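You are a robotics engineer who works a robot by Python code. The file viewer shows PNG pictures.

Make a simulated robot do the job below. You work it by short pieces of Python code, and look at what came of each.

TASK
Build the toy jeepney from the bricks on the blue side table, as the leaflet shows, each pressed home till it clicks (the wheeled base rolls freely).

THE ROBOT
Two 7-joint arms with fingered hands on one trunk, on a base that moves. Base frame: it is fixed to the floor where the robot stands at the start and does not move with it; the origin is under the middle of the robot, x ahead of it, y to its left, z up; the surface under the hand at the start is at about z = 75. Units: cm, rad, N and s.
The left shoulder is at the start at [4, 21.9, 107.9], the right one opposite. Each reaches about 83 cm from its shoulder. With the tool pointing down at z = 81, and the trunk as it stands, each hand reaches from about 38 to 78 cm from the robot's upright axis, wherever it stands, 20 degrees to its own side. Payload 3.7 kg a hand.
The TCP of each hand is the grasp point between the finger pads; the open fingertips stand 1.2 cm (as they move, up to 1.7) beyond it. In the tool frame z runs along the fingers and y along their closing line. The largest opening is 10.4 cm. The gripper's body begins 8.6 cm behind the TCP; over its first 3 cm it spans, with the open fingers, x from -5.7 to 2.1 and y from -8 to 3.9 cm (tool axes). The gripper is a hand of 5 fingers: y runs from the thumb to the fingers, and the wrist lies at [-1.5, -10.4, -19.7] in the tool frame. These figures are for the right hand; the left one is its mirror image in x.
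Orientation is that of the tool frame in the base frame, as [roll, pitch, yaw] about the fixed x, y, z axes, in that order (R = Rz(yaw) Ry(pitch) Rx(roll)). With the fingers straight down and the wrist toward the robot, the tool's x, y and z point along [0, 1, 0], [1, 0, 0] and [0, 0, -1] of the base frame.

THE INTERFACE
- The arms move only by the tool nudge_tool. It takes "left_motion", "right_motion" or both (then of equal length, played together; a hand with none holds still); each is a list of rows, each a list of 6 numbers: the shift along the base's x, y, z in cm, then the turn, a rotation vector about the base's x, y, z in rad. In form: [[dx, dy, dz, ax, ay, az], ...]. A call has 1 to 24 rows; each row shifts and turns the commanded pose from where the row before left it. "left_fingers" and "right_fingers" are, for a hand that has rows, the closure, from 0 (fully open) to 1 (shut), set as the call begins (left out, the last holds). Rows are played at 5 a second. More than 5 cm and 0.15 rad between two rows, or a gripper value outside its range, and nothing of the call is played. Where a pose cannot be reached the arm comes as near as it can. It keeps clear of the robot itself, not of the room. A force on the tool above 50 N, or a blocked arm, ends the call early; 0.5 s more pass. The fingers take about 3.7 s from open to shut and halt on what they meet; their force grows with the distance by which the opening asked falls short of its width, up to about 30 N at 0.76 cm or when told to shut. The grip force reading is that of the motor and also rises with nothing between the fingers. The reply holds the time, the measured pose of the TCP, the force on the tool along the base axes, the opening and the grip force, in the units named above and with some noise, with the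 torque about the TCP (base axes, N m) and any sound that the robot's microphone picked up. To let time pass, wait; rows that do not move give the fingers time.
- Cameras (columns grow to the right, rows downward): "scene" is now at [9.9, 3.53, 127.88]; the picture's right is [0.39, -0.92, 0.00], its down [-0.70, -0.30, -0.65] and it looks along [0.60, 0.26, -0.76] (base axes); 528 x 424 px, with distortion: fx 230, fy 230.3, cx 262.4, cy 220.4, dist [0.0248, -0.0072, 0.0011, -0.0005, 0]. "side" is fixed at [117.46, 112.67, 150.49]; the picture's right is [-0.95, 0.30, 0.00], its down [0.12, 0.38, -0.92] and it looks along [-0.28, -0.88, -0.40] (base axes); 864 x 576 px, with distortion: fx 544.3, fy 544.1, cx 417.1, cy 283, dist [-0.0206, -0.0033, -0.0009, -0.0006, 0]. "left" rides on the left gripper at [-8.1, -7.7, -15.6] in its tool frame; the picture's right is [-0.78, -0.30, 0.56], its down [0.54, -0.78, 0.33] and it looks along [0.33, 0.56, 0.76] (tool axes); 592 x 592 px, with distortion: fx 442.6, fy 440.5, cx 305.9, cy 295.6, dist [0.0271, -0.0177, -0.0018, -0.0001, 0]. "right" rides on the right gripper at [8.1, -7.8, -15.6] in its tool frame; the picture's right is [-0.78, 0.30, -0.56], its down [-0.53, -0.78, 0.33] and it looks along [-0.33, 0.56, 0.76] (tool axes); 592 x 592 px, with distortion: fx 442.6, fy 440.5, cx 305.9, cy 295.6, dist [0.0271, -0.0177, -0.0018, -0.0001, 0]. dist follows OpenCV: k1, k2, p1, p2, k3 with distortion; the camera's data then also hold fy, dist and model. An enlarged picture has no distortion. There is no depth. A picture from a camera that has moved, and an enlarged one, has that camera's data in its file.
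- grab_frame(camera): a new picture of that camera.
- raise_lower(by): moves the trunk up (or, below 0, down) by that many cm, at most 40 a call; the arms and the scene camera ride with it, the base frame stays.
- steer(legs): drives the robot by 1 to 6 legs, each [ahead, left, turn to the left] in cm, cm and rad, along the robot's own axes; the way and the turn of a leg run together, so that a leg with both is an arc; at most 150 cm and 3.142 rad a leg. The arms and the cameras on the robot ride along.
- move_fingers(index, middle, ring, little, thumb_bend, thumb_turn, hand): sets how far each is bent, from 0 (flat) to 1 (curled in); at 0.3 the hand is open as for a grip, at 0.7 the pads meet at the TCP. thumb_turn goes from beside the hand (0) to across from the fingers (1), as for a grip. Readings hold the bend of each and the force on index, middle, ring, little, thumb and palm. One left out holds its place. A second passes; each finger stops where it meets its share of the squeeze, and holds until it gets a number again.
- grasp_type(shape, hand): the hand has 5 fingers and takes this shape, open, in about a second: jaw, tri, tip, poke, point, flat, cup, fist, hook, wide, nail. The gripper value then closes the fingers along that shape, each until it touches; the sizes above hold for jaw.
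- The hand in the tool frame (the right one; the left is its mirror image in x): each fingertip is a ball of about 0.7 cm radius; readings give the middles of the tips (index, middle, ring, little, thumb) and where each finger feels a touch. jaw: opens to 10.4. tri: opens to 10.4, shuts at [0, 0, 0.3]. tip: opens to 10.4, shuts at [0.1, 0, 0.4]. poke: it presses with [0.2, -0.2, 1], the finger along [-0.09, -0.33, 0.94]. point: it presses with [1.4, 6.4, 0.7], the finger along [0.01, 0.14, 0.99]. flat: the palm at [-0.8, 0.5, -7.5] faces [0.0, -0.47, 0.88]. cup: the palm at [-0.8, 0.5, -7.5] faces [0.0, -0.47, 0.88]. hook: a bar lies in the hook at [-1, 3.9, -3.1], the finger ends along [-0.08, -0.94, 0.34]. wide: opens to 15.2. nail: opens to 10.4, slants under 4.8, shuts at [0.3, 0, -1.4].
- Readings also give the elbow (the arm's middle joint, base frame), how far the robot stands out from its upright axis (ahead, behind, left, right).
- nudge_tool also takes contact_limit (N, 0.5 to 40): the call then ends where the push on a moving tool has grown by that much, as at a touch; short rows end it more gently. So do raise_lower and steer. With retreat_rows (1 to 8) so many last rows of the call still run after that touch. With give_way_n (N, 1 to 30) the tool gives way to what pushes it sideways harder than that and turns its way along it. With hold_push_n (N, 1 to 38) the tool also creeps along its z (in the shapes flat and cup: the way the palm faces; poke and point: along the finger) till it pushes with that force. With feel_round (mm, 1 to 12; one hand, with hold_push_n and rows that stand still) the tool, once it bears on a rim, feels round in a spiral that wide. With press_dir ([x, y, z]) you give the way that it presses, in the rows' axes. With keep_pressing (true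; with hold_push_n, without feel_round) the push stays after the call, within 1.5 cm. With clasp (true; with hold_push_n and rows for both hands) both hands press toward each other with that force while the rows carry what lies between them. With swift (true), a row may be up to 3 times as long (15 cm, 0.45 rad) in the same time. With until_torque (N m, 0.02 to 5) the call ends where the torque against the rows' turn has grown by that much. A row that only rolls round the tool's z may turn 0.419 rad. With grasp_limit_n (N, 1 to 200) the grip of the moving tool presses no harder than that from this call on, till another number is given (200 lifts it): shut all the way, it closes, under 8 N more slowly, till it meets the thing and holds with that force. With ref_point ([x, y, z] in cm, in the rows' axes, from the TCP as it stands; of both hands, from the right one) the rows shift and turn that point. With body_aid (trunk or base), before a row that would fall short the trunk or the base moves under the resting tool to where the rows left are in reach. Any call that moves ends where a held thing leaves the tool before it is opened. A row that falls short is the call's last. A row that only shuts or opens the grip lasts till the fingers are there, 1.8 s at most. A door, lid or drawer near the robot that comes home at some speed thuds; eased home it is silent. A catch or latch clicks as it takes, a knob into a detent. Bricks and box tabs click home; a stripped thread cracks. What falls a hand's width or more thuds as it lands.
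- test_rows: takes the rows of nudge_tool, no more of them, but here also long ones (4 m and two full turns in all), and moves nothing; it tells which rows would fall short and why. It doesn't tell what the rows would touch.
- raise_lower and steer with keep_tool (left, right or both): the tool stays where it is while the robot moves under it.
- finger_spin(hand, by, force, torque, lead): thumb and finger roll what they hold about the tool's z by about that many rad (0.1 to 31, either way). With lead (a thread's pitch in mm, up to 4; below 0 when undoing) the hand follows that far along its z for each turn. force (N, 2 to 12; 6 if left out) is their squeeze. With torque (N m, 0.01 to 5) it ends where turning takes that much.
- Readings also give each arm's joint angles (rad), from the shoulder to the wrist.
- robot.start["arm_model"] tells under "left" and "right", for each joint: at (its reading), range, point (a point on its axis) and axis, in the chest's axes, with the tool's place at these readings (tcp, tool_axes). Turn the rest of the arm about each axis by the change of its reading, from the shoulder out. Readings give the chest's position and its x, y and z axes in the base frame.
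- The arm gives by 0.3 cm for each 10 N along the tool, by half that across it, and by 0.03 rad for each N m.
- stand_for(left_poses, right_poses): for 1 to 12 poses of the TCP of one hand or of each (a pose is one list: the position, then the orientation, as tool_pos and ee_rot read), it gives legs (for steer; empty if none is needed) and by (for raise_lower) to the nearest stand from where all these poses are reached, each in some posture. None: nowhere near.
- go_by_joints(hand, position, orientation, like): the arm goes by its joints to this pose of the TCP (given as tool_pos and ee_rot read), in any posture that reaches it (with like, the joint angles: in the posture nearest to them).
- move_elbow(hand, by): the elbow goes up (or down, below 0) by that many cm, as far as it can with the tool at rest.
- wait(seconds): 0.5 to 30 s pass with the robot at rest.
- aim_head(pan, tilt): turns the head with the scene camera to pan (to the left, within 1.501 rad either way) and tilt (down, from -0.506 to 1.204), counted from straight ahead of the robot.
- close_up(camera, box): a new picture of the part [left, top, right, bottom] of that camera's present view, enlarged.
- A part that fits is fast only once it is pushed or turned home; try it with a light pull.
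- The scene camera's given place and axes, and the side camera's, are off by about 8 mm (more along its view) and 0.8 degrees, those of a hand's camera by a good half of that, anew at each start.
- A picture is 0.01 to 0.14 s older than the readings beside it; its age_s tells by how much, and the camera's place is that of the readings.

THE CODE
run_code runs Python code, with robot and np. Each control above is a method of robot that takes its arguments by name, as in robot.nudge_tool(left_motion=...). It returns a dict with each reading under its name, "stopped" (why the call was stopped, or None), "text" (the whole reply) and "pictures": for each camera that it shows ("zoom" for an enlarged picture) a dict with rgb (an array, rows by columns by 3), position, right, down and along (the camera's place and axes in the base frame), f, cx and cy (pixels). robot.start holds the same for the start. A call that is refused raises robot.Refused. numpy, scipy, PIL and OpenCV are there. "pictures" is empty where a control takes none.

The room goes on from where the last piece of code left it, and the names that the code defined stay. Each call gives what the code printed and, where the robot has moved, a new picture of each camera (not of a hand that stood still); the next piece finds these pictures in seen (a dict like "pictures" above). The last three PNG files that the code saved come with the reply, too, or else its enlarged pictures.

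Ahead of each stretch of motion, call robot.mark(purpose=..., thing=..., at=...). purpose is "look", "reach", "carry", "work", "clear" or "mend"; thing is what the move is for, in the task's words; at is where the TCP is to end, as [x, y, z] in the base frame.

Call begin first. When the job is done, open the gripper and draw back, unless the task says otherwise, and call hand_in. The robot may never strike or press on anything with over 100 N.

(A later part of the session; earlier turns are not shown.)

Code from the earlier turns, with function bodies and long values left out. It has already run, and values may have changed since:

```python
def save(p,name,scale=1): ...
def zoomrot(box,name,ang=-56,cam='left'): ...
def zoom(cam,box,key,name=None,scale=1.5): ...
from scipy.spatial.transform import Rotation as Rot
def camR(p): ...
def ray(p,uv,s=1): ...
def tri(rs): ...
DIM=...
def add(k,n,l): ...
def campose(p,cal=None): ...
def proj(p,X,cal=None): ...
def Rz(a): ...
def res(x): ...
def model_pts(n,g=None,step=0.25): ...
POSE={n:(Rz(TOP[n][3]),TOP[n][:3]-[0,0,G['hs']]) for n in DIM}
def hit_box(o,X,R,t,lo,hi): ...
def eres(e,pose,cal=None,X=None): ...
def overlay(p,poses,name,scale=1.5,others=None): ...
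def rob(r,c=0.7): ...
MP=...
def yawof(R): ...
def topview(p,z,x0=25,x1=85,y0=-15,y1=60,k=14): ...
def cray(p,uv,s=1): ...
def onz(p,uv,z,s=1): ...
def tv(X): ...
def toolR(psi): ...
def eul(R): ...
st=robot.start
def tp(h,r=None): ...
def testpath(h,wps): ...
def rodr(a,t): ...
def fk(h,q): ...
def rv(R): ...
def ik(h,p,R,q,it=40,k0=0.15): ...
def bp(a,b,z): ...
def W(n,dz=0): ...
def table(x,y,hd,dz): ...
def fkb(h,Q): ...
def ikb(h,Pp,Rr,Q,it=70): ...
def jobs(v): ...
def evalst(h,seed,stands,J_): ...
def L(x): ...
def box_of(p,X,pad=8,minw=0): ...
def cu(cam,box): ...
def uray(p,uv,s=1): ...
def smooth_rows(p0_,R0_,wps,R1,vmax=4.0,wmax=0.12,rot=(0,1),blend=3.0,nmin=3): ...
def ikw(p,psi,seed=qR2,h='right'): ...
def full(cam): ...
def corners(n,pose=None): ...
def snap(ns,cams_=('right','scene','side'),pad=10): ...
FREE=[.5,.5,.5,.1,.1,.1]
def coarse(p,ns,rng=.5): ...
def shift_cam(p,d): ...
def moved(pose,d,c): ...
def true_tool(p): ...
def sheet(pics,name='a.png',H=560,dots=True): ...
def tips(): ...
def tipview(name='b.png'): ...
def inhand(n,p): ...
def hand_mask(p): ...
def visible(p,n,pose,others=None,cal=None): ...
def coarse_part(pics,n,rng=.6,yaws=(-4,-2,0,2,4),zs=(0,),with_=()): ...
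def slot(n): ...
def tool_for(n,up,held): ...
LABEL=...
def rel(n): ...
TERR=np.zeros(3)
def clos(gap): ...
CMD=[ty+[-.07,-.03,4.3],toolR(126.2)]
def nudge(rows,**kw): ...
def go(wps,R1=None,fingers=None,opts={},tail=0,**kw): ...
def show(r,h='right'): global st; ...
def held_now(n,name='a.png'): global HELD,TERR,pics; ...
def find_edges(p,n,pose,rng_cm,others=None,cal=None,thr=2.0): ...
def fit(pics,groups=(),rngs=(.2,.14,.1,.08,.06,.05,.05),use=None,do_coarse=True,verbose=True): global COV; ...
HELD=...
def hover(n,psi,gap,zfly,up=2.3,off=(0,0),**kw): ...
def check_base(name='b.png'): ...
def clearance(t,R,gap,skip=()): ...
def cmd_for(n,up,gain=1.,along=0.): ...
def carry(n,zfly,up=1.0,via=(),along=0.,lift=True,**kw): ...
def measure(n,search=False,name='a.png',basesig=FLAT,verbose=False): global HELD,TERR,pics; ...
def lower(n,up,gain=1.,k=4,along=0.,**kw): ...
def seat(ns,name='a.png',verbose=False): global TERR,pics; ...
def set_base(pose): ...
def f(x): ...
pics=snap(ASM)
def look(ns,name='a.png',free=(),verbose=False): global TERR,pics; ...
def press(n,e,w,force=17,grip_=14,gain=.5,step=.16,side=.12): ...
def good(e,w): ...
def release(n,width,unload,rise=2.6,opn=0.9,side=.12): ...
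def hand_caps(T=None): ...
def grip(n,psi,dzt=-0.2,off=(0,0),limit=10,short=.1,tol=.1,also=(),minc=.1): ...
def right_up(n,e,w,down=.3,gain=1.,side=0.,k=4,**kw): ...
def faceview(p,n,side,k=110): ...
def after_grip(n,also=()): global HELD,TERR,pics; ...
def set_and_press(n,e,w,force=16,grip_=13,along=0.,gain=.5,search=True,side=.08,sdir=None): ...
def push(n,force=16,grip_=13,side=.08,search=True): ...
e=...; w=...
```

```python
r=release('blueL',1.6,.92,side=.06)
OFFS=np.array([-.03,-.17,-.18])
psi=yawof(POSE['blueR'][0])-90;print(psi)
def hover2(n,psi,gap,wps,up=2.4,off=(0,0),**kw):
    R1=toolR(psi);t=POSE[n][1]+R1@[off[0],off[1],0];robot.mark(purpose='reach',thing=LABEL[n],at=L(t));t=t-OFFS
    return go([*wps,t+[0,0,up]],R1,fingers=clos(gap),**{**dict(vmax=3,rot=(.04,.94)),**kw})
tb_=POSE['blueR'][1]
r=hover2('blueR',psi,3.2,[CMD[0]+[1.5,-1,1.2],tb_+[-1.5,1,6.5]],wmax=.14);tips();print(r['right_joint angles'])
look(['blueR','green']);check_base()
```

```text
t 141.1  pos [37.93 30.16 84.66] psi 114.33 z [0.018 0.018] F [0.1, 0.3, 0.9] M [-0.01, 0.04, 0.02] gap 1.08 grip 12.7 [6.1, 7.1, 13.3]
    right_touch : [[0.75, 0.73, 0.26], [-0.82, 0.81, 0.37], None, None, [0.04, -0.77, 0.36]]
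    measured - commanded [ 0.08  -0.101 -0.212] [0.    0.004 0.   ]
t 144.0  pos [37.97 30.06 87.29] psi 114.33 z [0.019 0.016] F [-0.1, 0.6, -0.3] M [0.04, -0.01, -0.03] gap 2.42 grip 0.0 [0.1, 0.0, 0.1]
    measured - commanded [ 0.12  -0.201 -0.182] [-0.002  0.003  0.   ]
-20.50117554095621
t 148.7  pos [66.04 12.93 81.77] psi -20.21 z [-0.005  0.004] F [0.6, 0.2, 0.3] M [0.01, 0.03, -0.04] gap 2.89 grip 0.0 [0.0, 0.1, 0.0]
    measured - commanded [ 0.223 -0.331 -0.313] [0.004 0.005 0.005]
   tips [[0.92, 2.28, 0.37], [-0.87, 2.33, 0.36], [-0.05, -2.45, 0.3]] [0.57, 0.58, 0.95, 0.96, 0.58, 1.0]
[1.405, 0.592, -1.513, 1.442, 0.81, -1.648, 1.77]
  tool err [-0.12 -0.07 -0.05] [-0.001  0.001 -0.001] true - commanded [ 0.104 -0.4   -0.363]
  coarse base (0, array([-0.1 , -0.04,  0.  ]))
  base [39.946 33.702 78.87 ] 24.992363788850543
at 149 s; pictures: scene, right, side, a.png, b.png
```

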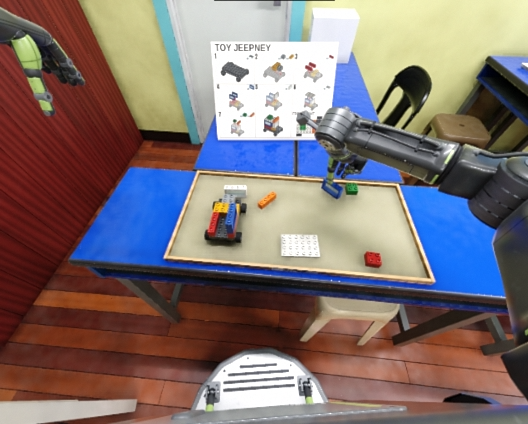

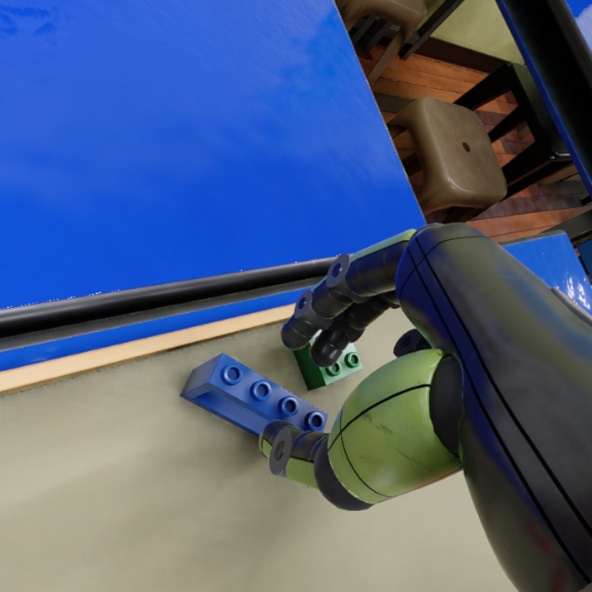

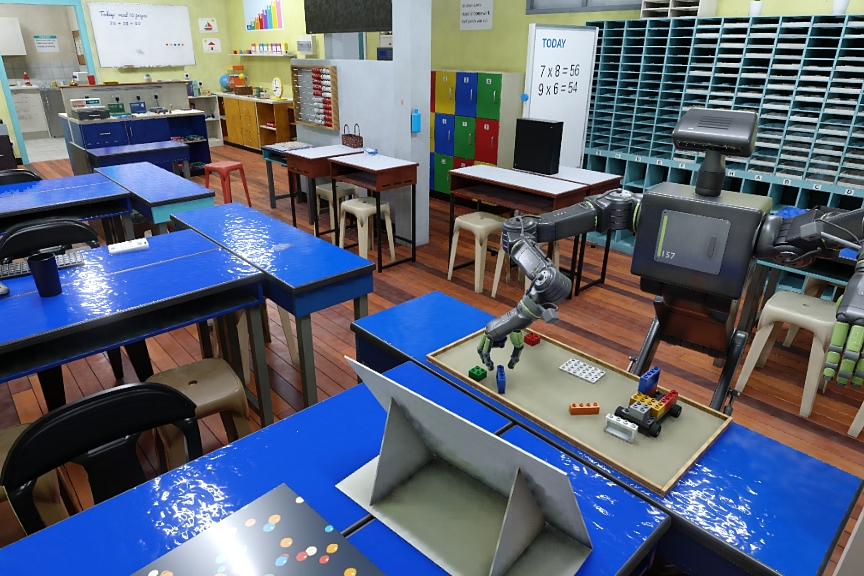

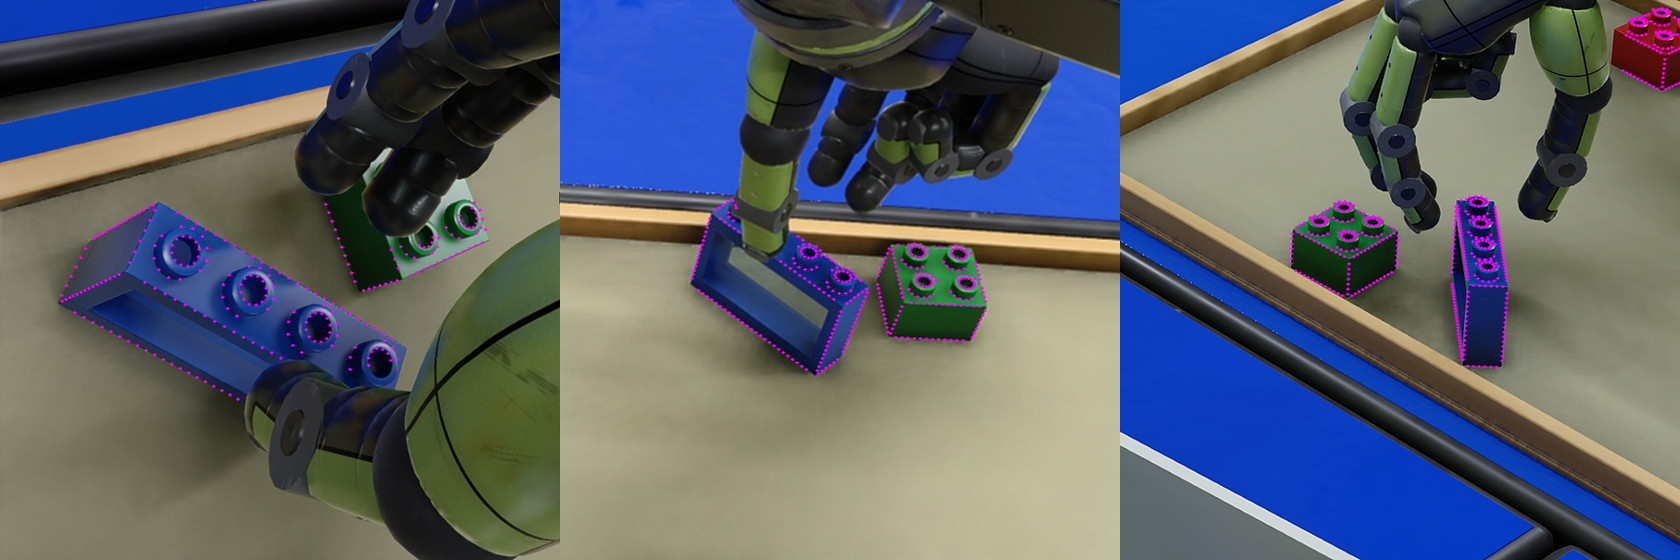

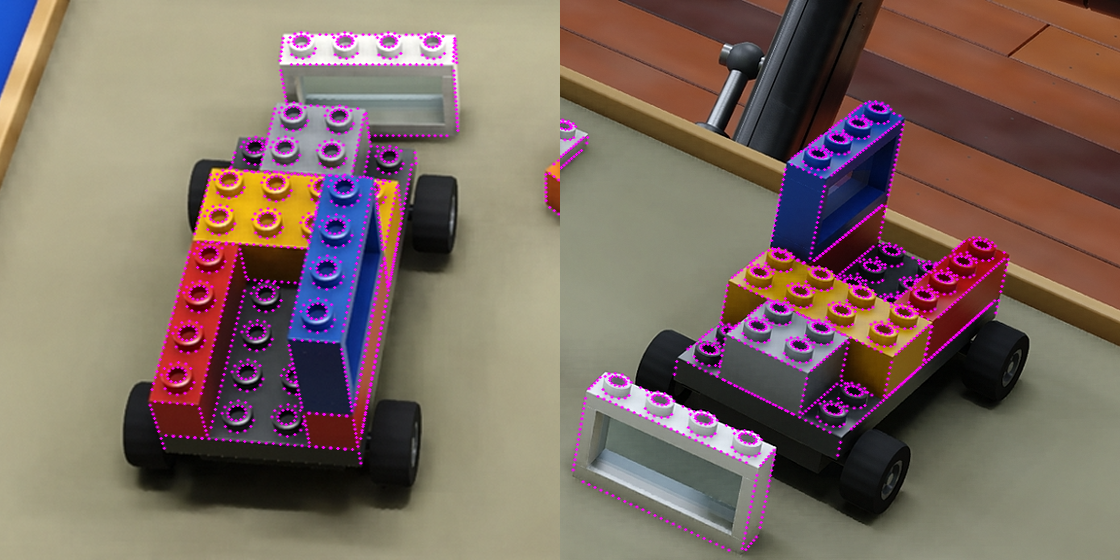

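```python
r=grip('blueR',psi,.02,(0,-.05),limit=10,short=0.0,tol=.11,also=['green'])
```

```text
clearance {'blueR': (0.59, 0)}
t 150.1  pos [66.01 13.22 79.66] psi -20.21 z [-0.004  0.003] F [0.0, 0.4, 0.5] M [-0.01, -0.01, -0.02] gap 2.89 grip 0.0 [0.0, 0.1, 0.0]
    measured - commanded [ 0.374 -0.288 -0.227] [0.003 0.004 0.005]
  tool err [-0.083  0.05  -0.075] [-0.001 -0.     0.003] true - commanded [ 0.29  -0.239 -0.302]
  left to go [-0.187 -0.161 -0.061]
t 151.8  pos [66.   13.23 79.69] psi -20.10 z [-0.004  0.003] F [0.1, 0.01, 0.19] M [-0.01, 0.0, -0.01] gap 0.84 grip 10.0 [5.4, 4.6, 10.1]
    right_touch : [[0.95, 0.55, 0.48], [-0.77, 0.59, 0.43], None, None, [-0.02, -0.94, 0.35]]
    measured - commanded [ 0.364 -0.278 -0.197] [0.003 0.004 0.007]
   tips [[0.93, 1.0, 0.46], [-0.78, 1.06, 0.41], [-0.08, -1.53, 0.32]] [0.66, 0.67, 0.99, 1.0, 0.65, 1.0]
  coarse blueR (4, array([-0.21, -0.03,  0.  ]))
  in tool: top middle [-0.251 -0.266  0.045] up [ 0.019 -0.016 -1.   ] x [ 0.999 -0.036  0.02 ] | tool err [-0.083  0.046 -0.068]
at 152 s; pictures: scene, right, side, a.png, c.png
```

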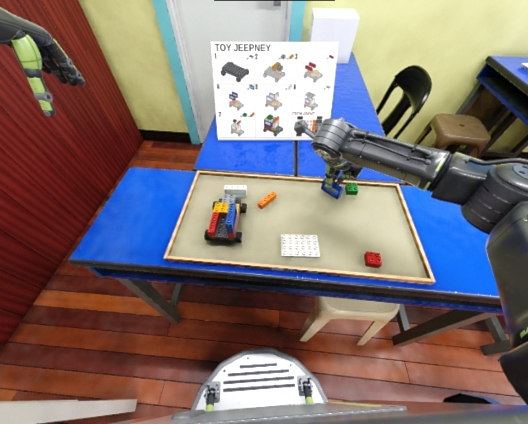

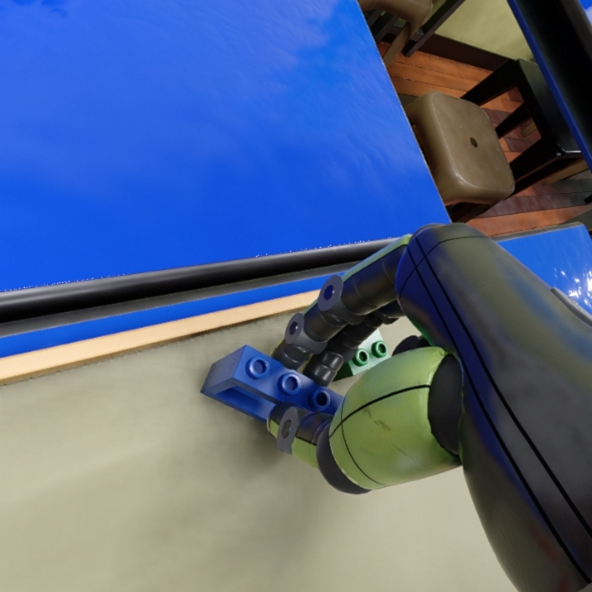

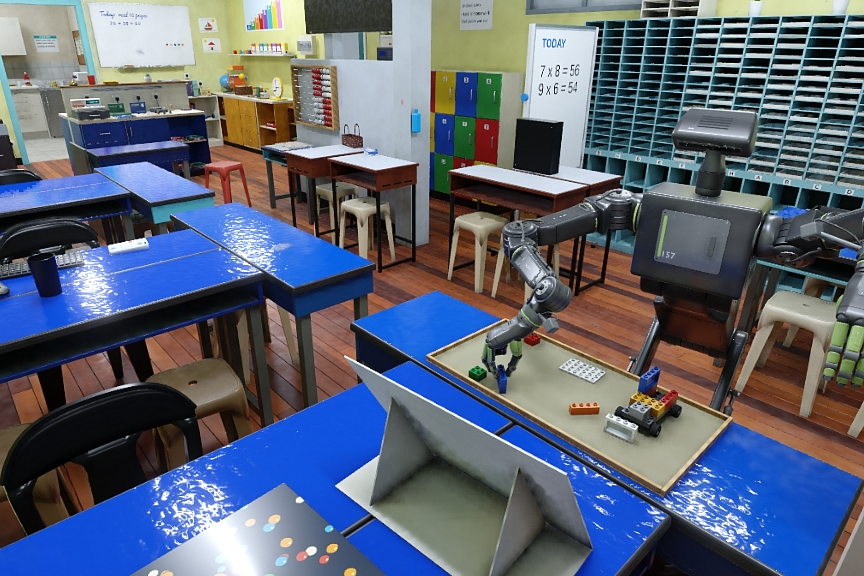

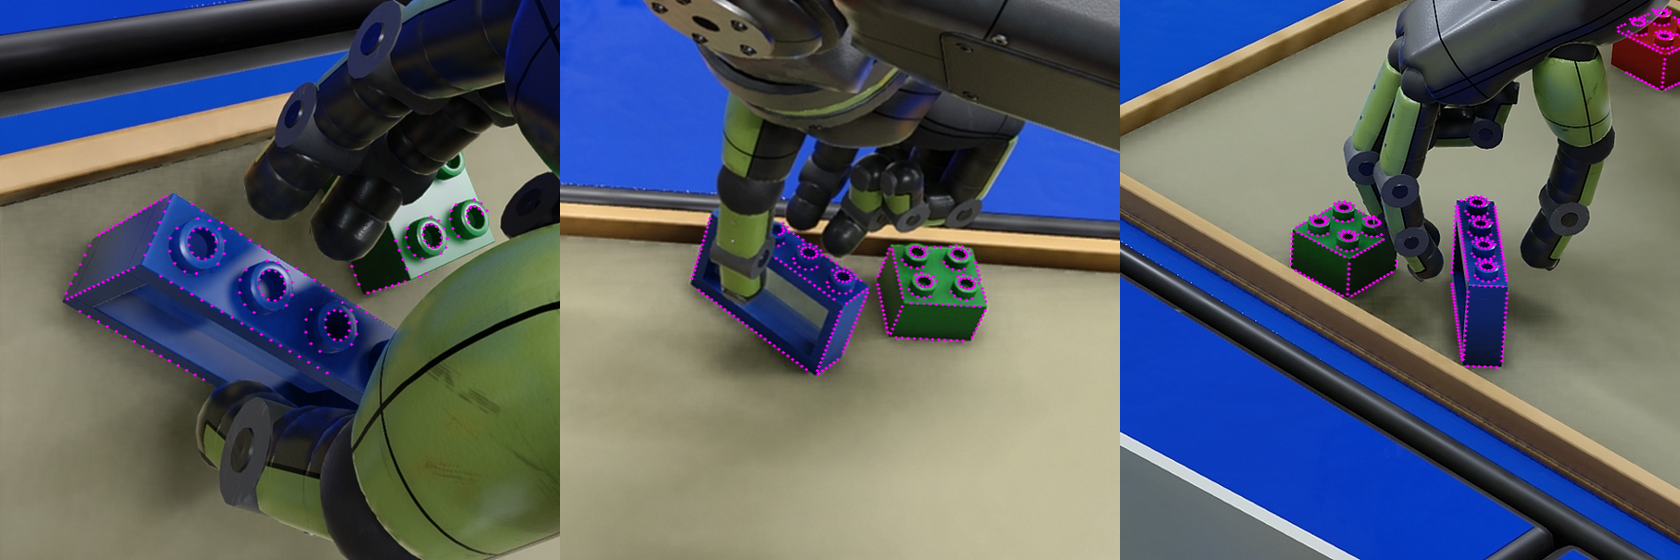

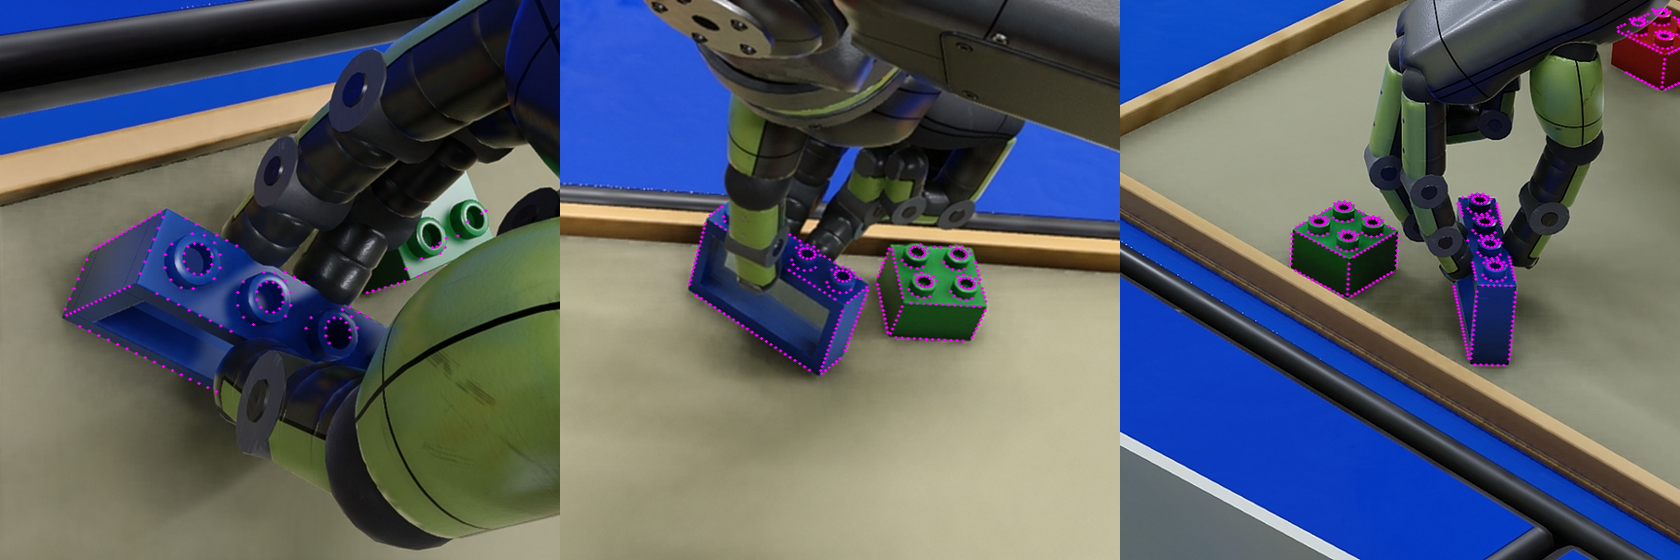

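```python
def path_clear(rows,n=None,gap=None):
    t,R=tp('right');t=t+TERR;worst={};gap=st['right_finger_gap'] if gap is None else gap
    for i,x in enumerate(rows):
        for sub in range(3):
            t=t+np.array(x[:3])/3;R=Rot.from_rotvec(np.array(x[3:])/3).as_matrix()@R
            for m,v in clearance(t,R,gap,[n]).items():
                if v[0]<worst.get('hand-'+m,(9,))[0]: worst['hand-'+m]=(v[0],i)
            if n:
                X=(MP[n][0][MP[n][4]<=2]@HELD[0].T+HELD[1])@R.T+t
                for m,(Rb_,tb_) in POSE.items():
                    if m==n: continue
                    a,b,h=DIM[m];q=(X-tb_)@Rb_;d=np.linalg.norm(q-np.clip(q,[-a*.8,-b*.8,-h],[a*.8,b*.8,.42]),axis=1).min()
                    if d<min(1.5,worst.get(m,(9,))[0]): worst[m]=(round(float(d),2),i)
    return worst
def carry2(n,wps,up=1.2,along=0.,over=2.5,minc=.35,**kw):
    p1,R1=cmd_for(n,up,along=along);kw={**dict(rot=(.12,.85),blend=4,vmax=3.2,wmax=.14),**kw};wps=[*wps,p1+[0,0,over],p1]
    rows=smooth_rows(CMD[0],CMD[1],wps,R1,**kw);pc_=path_clear(rows,n);print(len(rows),'rows; way',pc_,'place',clearance(*tool_for(n,0,HELD),st['right_finger_gap'],[n]))
    assert all(v[0]>minc for v in pc_.values())
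    robot.mark(purpose='carry',thing=LABEL[n],at=L(tool_for(n,0,HELD)[0]));return go(wps,R1,**kw)
def B(a,b,z): R,t=POSE['base'];return np.r_[(t+R@[a,b,0])[:2],z]
r=carry2('blueR',[CMD[0]+[0,0,6],B(6,1.5,88.3)],rot=(.05,.93));tips()
if not r['stopped']: e,w=measure('blueR',True)
```

```text
22 rows; way {'yellow': (0.77, 21), 'redB': (0.77, 21)} place {}
t 156.7  pos [35.74 34.67 85.93] psi 112.32 z [-0.021 -0.025] F [0.1, 0.2, -0.3] M [0.01, -0.02, 0.02] gap 0.83 grip 10.0 [5.5, 4.5, 10.0]
    right_touch : [[0.85, 0.56, 0.47], [-0.75, 0.57, 0.41], None, None, [0.02, -1.02, 0.36]]
    measured - commanded [ 0.321 -0.237 -0.211] [-0.006  0.008  0.   ]
   tips [[0.93, 1.0, 0.46], [-0.78, 1.06, 0.41], [-0.08, -1.53, 0.32]] [0.66, 0.67, 1.0, 1.0, 0.65, 1.0]
  coarse base (0, array([0.02, 0.02, 0.  ]))
  coarse blueR (0, array([-0.12,  0.12,  0.  ]))
  in tool: top middle [-0.157 -0.109  0.033] up [ 0.025 -0.008 -1.   ] x [ 0.999 -0.048  0.025] | tool err [-0.103 -0.095 -0.077]
  blueR off its place (along, across, up) [-0.205  0.087  1.186] turn deg [-0.115  0.351  0.221] | base [39.939 33.698 78.869] 24.98
at 157 s; pictures: scene, right, side, a.png
```

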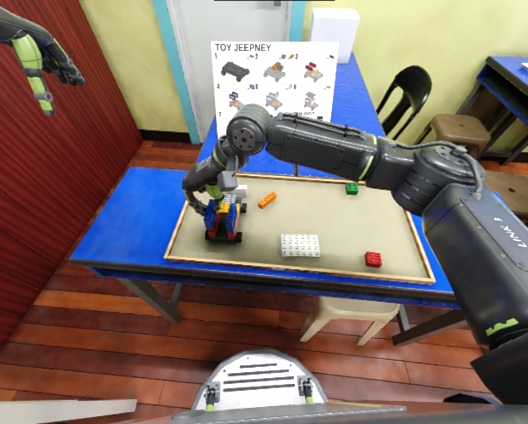

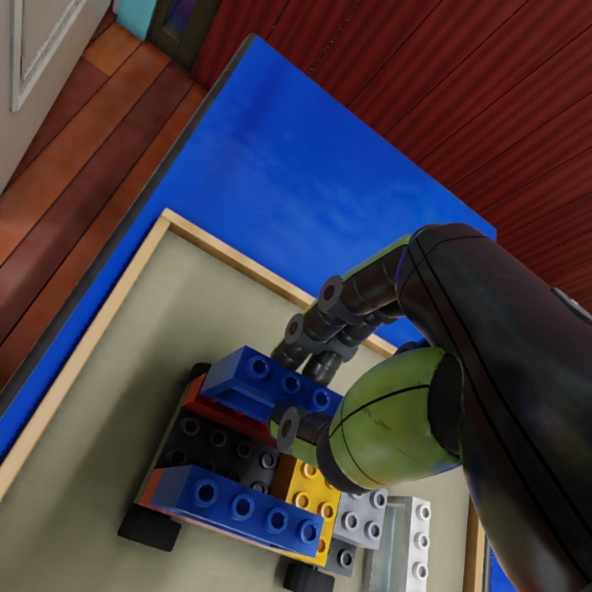

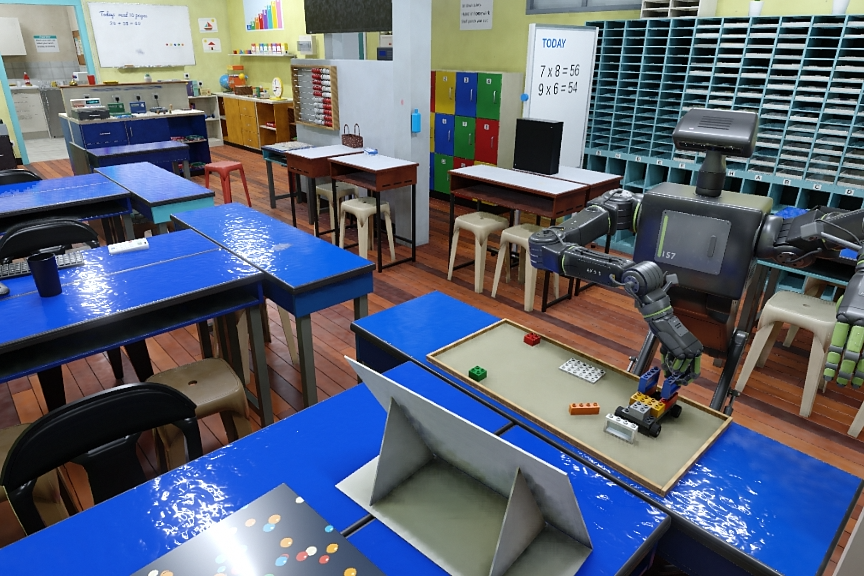

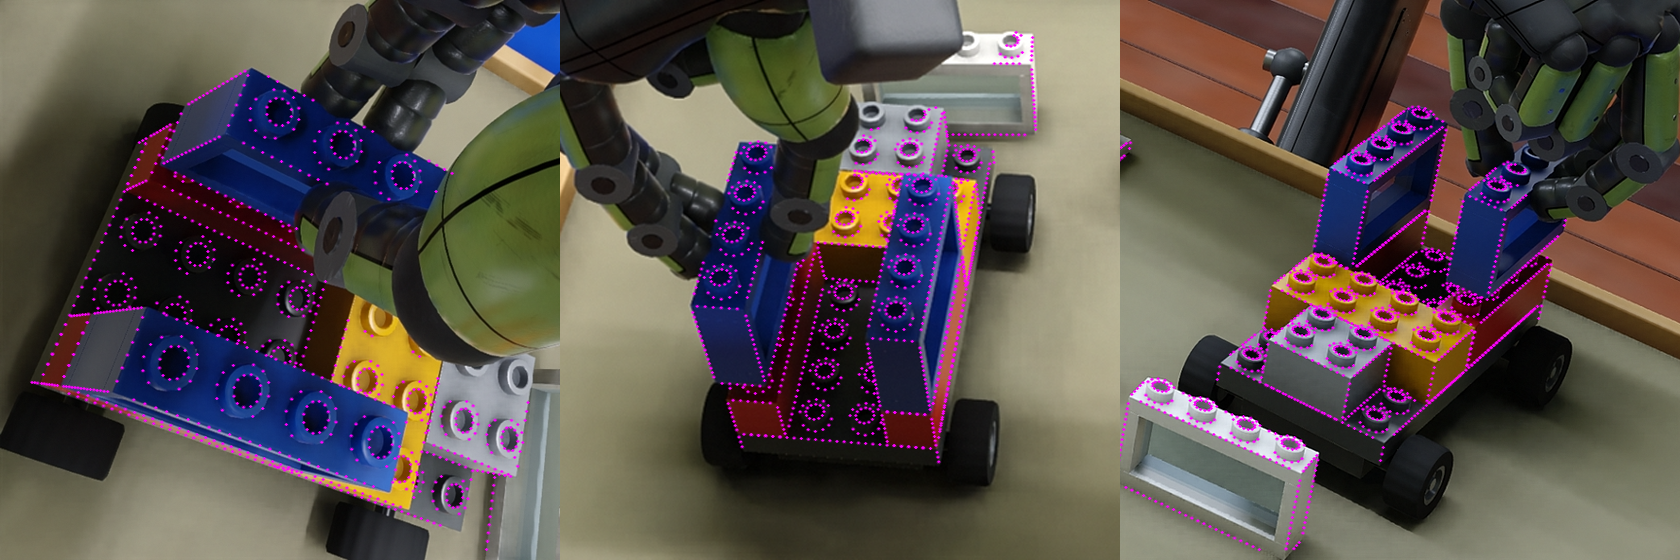

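```python
r=lower('blueR',.56,gain=0);e,w=measure('blueR',True)
if good(e,w): e,w=set_and_press('blueR',e,w)
```

```text
t 157.9  pos [35.86 34.7  85.44] psi 112.32 z [-0.019 -0.024] F [-0.6, -0.9, -0.2] M [0.01, 0.01, -0.01] gap 0.83 grip 9.7 [5.5, 4.5, 10.0]
    right_touch : [[0.98, 0.55, 0.54], [-0.82, 0.54, 0.45], None, None, [-0.02, -0.99, 0.25]]
    measured - commanded [ 0.219 -0.215 -0.075] [-0.005  0.006  0.   ]
  coarse base (0, array([0.02, 0.02, 0.  ]))
  coarse blueR (0, array([ 0.12, -0.06, -0.15]))
  in tool: top middle [-0.245 -0.216  0.172] up [ 0.023 -0.009 -1.   ] x [ 0.999 -0.047  0.023] | tool err [-0.127 -0.083 -0.061]
  blueR off its place (along, across, up) [-0.017 -0.026  0.575] turn deg [-0.115  0.326  0.156] | base [39.938 33.697 78.867] 24.98
t 159.1  pos [35.76 34.7  85.09] psi 112.21 z [-0.015 -0.022] F [0.7, 0.3, 2.3] M [-0.01, -0.01, -0.02] gap 0.85 grip 10.0 [6.0, 4.7, 10.6]
    right_touch : [[0.98, 0.52, 0.53], [-0.85, 0.66, 0.37], None, None, [-0.03, -0.99, 0.3]]
    measured - commanded [ 0.124 -0.238 -0.05 ] [-0.005  0.004 -0.   ]
  coarse base (0, array([-0.04, -0.04,  0.  ]))
  coarse blueR (0, array([0.06, 0.  , 0.  ]))
  in tool: top middle [-0.32  -0.233  0.2  ] up [ 0.023 -0.016 -1.   ] x [ 0.998 -0.05   0.024] | tool err [-0.156 -0.118  0.087]
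  blueR off its place (along, across, up) [-0.008  0.001  0.345] turn deg [ 0.27  -0.022  0.171] | base [39.898 33.678 78.866] 24.98
t 161.1  pos [35.89 34.9  84.53] psi 112.38 z [-0.018 -0.022] F [0.05, -0.15, 13.32] M [-0.02, -0.01, 0.0] gap 0.91 grip 12.7 [7.9, 6.9, 15.2]
    right_touch : [[0.93, 0.54, 0.4], [-1.0, 0.63, 0.34], None, None, [-0.02, -0.99, 0.3]]
    heard : click
    measured - commanded [0.217 0.053 0.622] [0.002 0.01  0.002]
  coarse base (0, array([0.08, 0.02, 0.  ]))
  coarse blueR (0, array([-0.12, -0.18,  0.3 ]))
  in tool: top middle [-0.161 -0.356 -0.135] up [ 0.026 -0.014 -1.   ] x [ 0.999 -0.045  0.026] | tool err [-0.133 -0.109 -0.034]
  blueR off its place (along, across, up) [-0.001  0.008  0.004] turn deg [ 0.161 -0.054  0.06 ] | base [39.959 33.706 78.866] 24.98
at 161 s; pictures: scene, right, side, a.png
```

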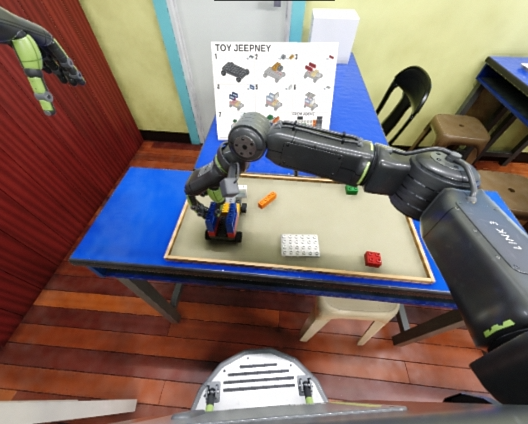

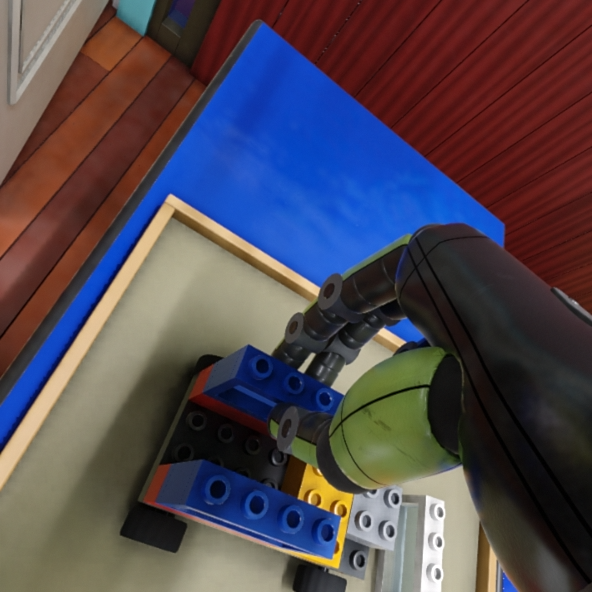

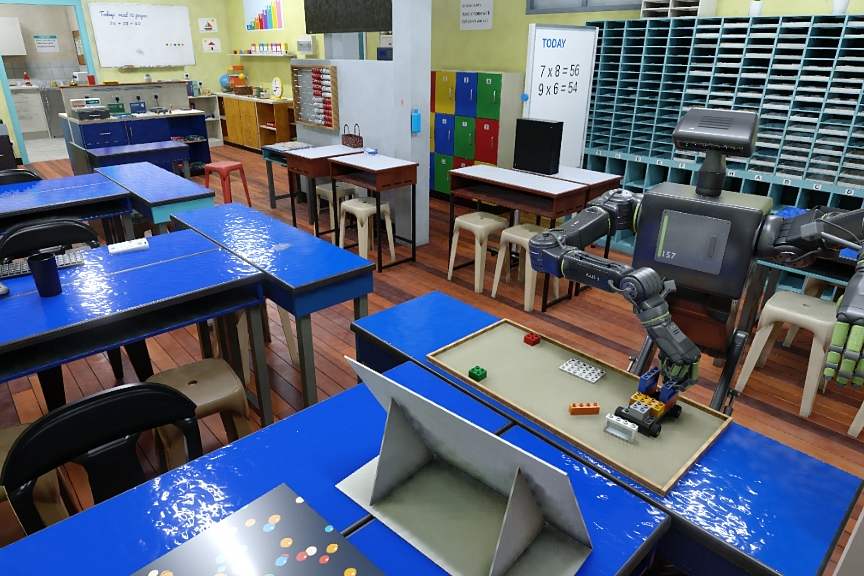

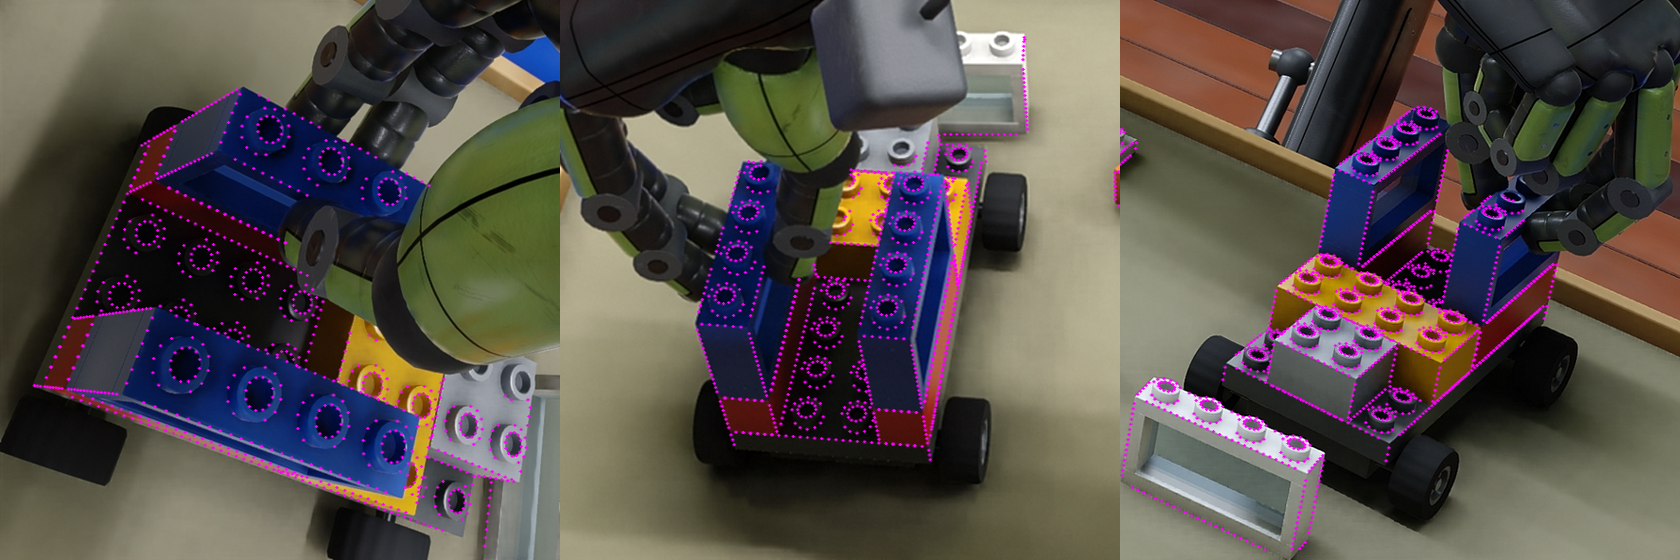

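```python
r=release('blueR',1.6,.85,side=.06)
print('grip clearance',clearance(POSE['ws'][1],toolR(30),2.5))
OFFS=np.array([.03,-.28,-.22])
tw=POSE['ws'][1];wps=[B(4,1,88.0),tw+[.3,.3,7.5]]
print(path_clear(smooth_rows(CMD[0],CMD[1],wps+[tw-OFFS+[0,0,2.6]],toolR(30),vmax=3,rot=(.04,.8),wmax=.135)))
r=hover2('ws',30,2.5,wps,up=2.6,off=(0,.15),wmax=.135,rot=(.04,.8));tips();print(r['right_joint angles'])
check_base();look(['ws','grey'])
```

```text
t 162.0  pos [35.9  34.81 84.7 ] psi 112.38 z [-0.018 -0.027] F [0.4, -0.3, 3.1] M [0.06, 0.01, 0.0] gap 0.85 grip 12.6 [7.4, 6.3, 13.5]
    right_touch : [[0.91, 0.49, 0.34], [-1.04, 0.7, 0.44], None, None, [0.04, -1.03, 0.26]]
    measured - commanded [ 0.227 -0.088 -0.058] [-0.003  0.01   0.002]
t 164.6  pos [35.8  34.67 87.21] psi 112.38 z [-0.018 -0.027] F [-0.1, 0.0, 0.9] M [-0.02, -0.03, 0.03] gap 2.63 grip 0.1 [0.0, 0.1, 0.1]
    measured - commanded [ 0.127 -0.228 -0.148] [-0.003  0.01   0.002]
grip clearance {'base': (1.2, 10), 'grey': (0.33, 10), 'ws': (0.43, 10)}
{'hand-blueR': (1.38, 2), 'hand-grey': (1.41, 16)}
t 168.5  pos [50.28 37.5  82.06] psi 29.86 z [-0.005  0.008] F [-0.3, -0.3, 0.4] M [0.02, 0.01, 0.01] gap 2.63 grip 0.1 [0.0, 0.1, 0.0]
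    measured - commanded [ 0.32  -0.189 -0.262] [ 0.008  0.005 -0.002]
   tips [[0.8, 2.05, 0.36], [-0.91, 2.02, 0.37], [0.0, -2.04, 0.26]] [0.6, 0.6, 0.95, 0.96, 0.6, 1.0]
[1.447, 0.091, -1.581, 1.253, 0.836, -1.307, 1.328]
  coarse base (0, array([0.02, 0.02, 0.  ]))
  base [39.971 33.71  78.867] 24.986172197153927
  tool err [-0.129 -0.018 -0.082] [ 0.001 -0.001 -0.   ] true - commanded [ 0.191 -0.207 -0.345]
at 168 s; pictures: scene, right, side, b.png, a.png
```

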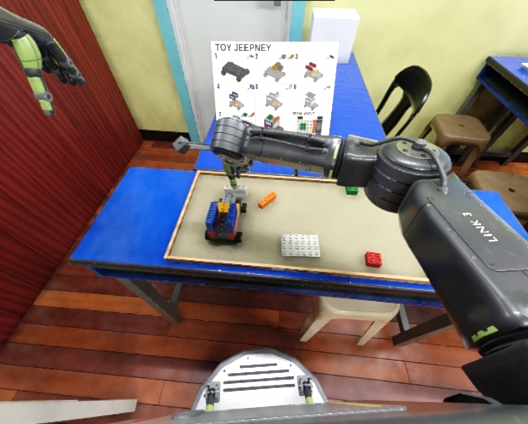

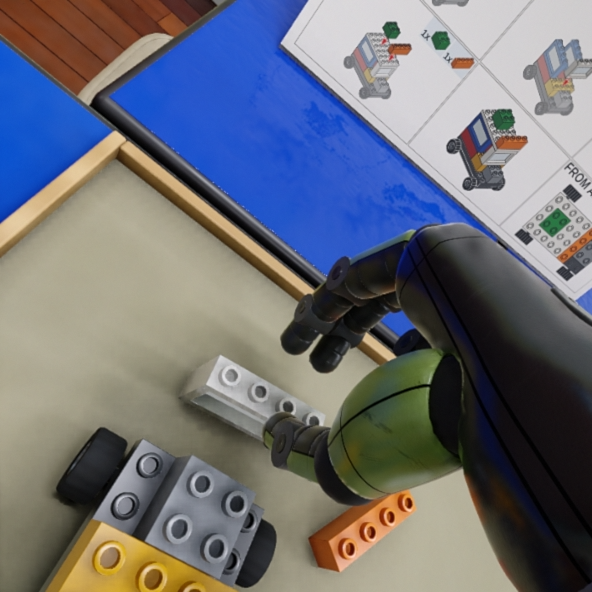

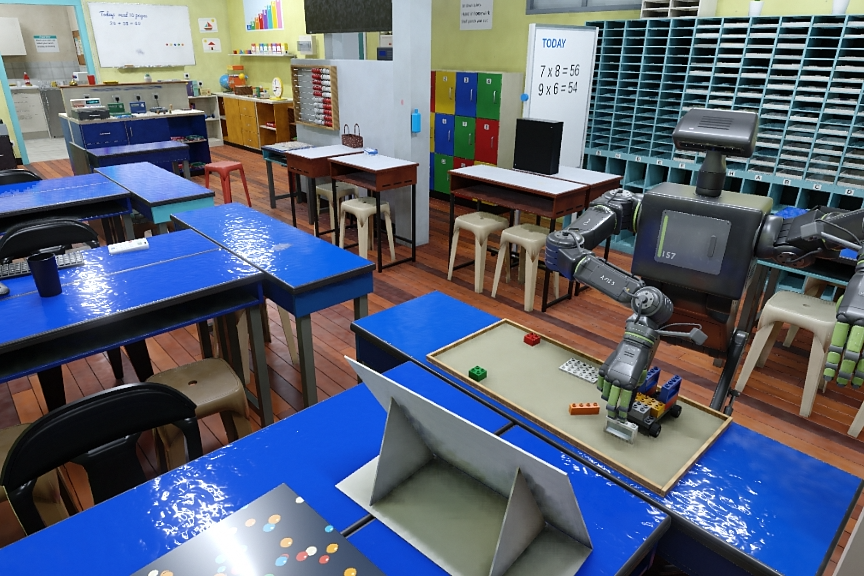

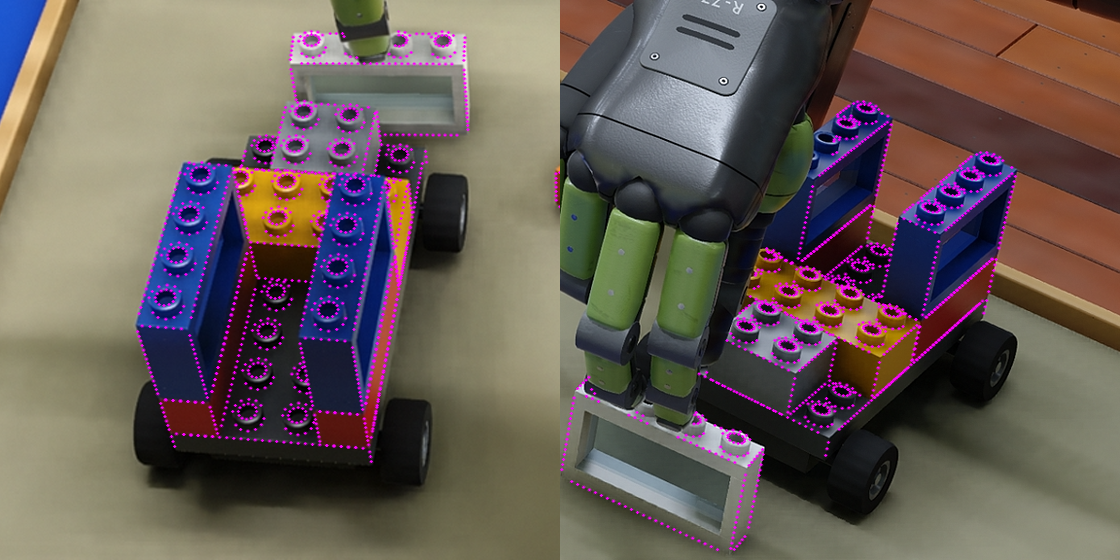

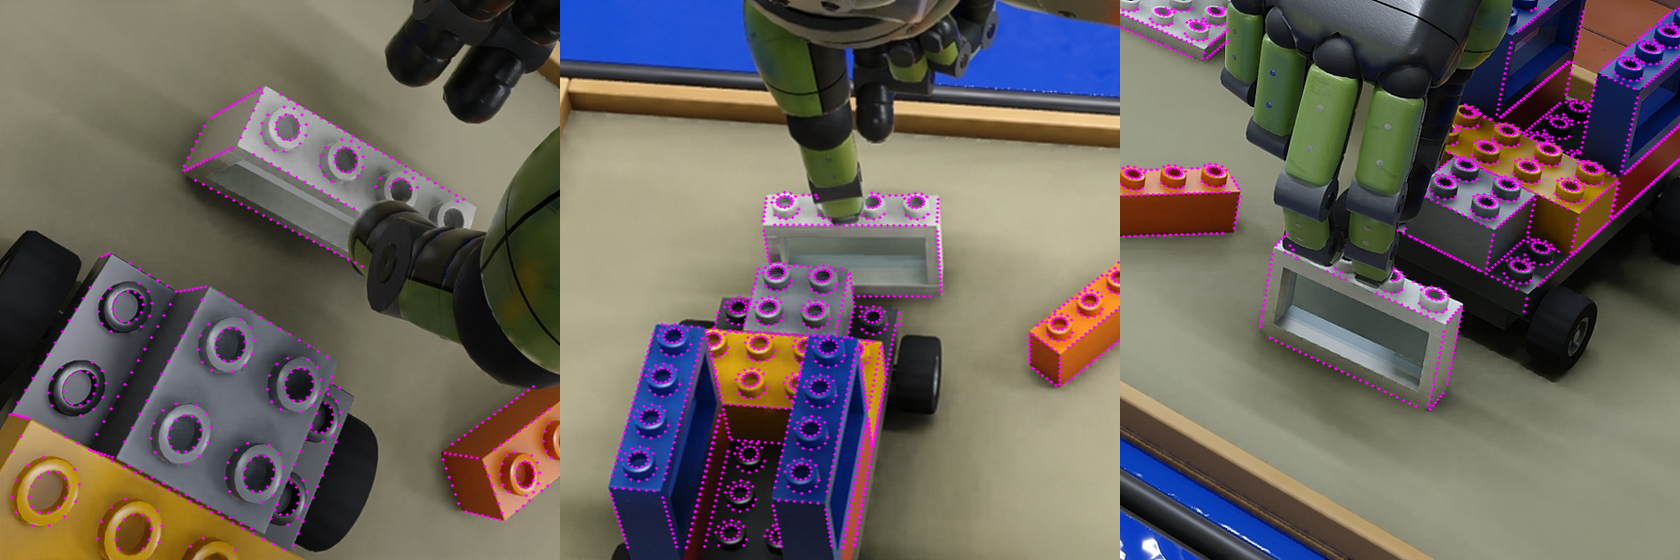

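```python
r=grip('ws',30,.02,(0,0),limit=10,short=0.0,tol=.11,also=['grey'])
```

```text
clearance {'base': (1.14, 10), 'grey': (0.28, 10), 'ws': (0.49, 10)}
t 169.9  pos [49.94 37.42 79.71] psi 29.98 z [-0.004  0.009] F [-0.8, 0.2, 0.3] M [-0.01, -0.01, 0.03] gap 2.63 grip 0.0 [0.1, 0.0, 0.0]
    measured - commanded [ 0.271 -0.122 -0.157] [ 0.009  0.004 -0.   ]
  tool err [-0.291 -0.126 -0.04 ] [0.002 0.001 0.001] true - commanded [-0.02  -0.248 -0.197]
  left to go [ 0.211  0.041 -0.148]
t 170.4  pos [50.13 37.36 79.58] psi 29.98 z [-0.004  0.006] F [-0.3, 0.5, -0.7] M [0.01, 0.01, -0.01] gap 2.63 grip 0.1 [0.0, 0.0, 0.0]
    measured - commanded [ 0.249 -0.222 -0.14 ] [ 0.006  0.004 -0.   ]
t 172.1  pos [50.08 37.4  79.61] psi 29.92 z [-0.005  0.009] F [0.1, 0.09, 0.34] M [-0.01, -0.04, 0.04] gap 1.02 grip 9.8 [4.5, 5.3, 9.5]
    right_touch : [[0.99, 0.69, 0.4], [-0.97, 0.64, 0.38], None, None, [0.0, -0.9, 0.36]]
    measured - commanded [ 0.199 -0.182 -0.11 ] [ 0.009  0.005 -0.001]
   tips [[0.93, 1.29, 0.36], [-0.94, 1.13, 0.4], [0.01, -1.48, 0.26]] [0.66, 0.67, 0.99, 1.0, 0.65, 1.0]
  coarse ws (-2, array([-0.03,  0.03,  0.  ]))
  in tool: top middle [ 0.101  0.051 -0.049] up [ 0.011  0.019 -1.   ] x [1.    0.015 0.012] | tool err [-0.206 -0.164 -0.133]
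at 172 s; pictures: scene, right, side, a.png, c.png
```

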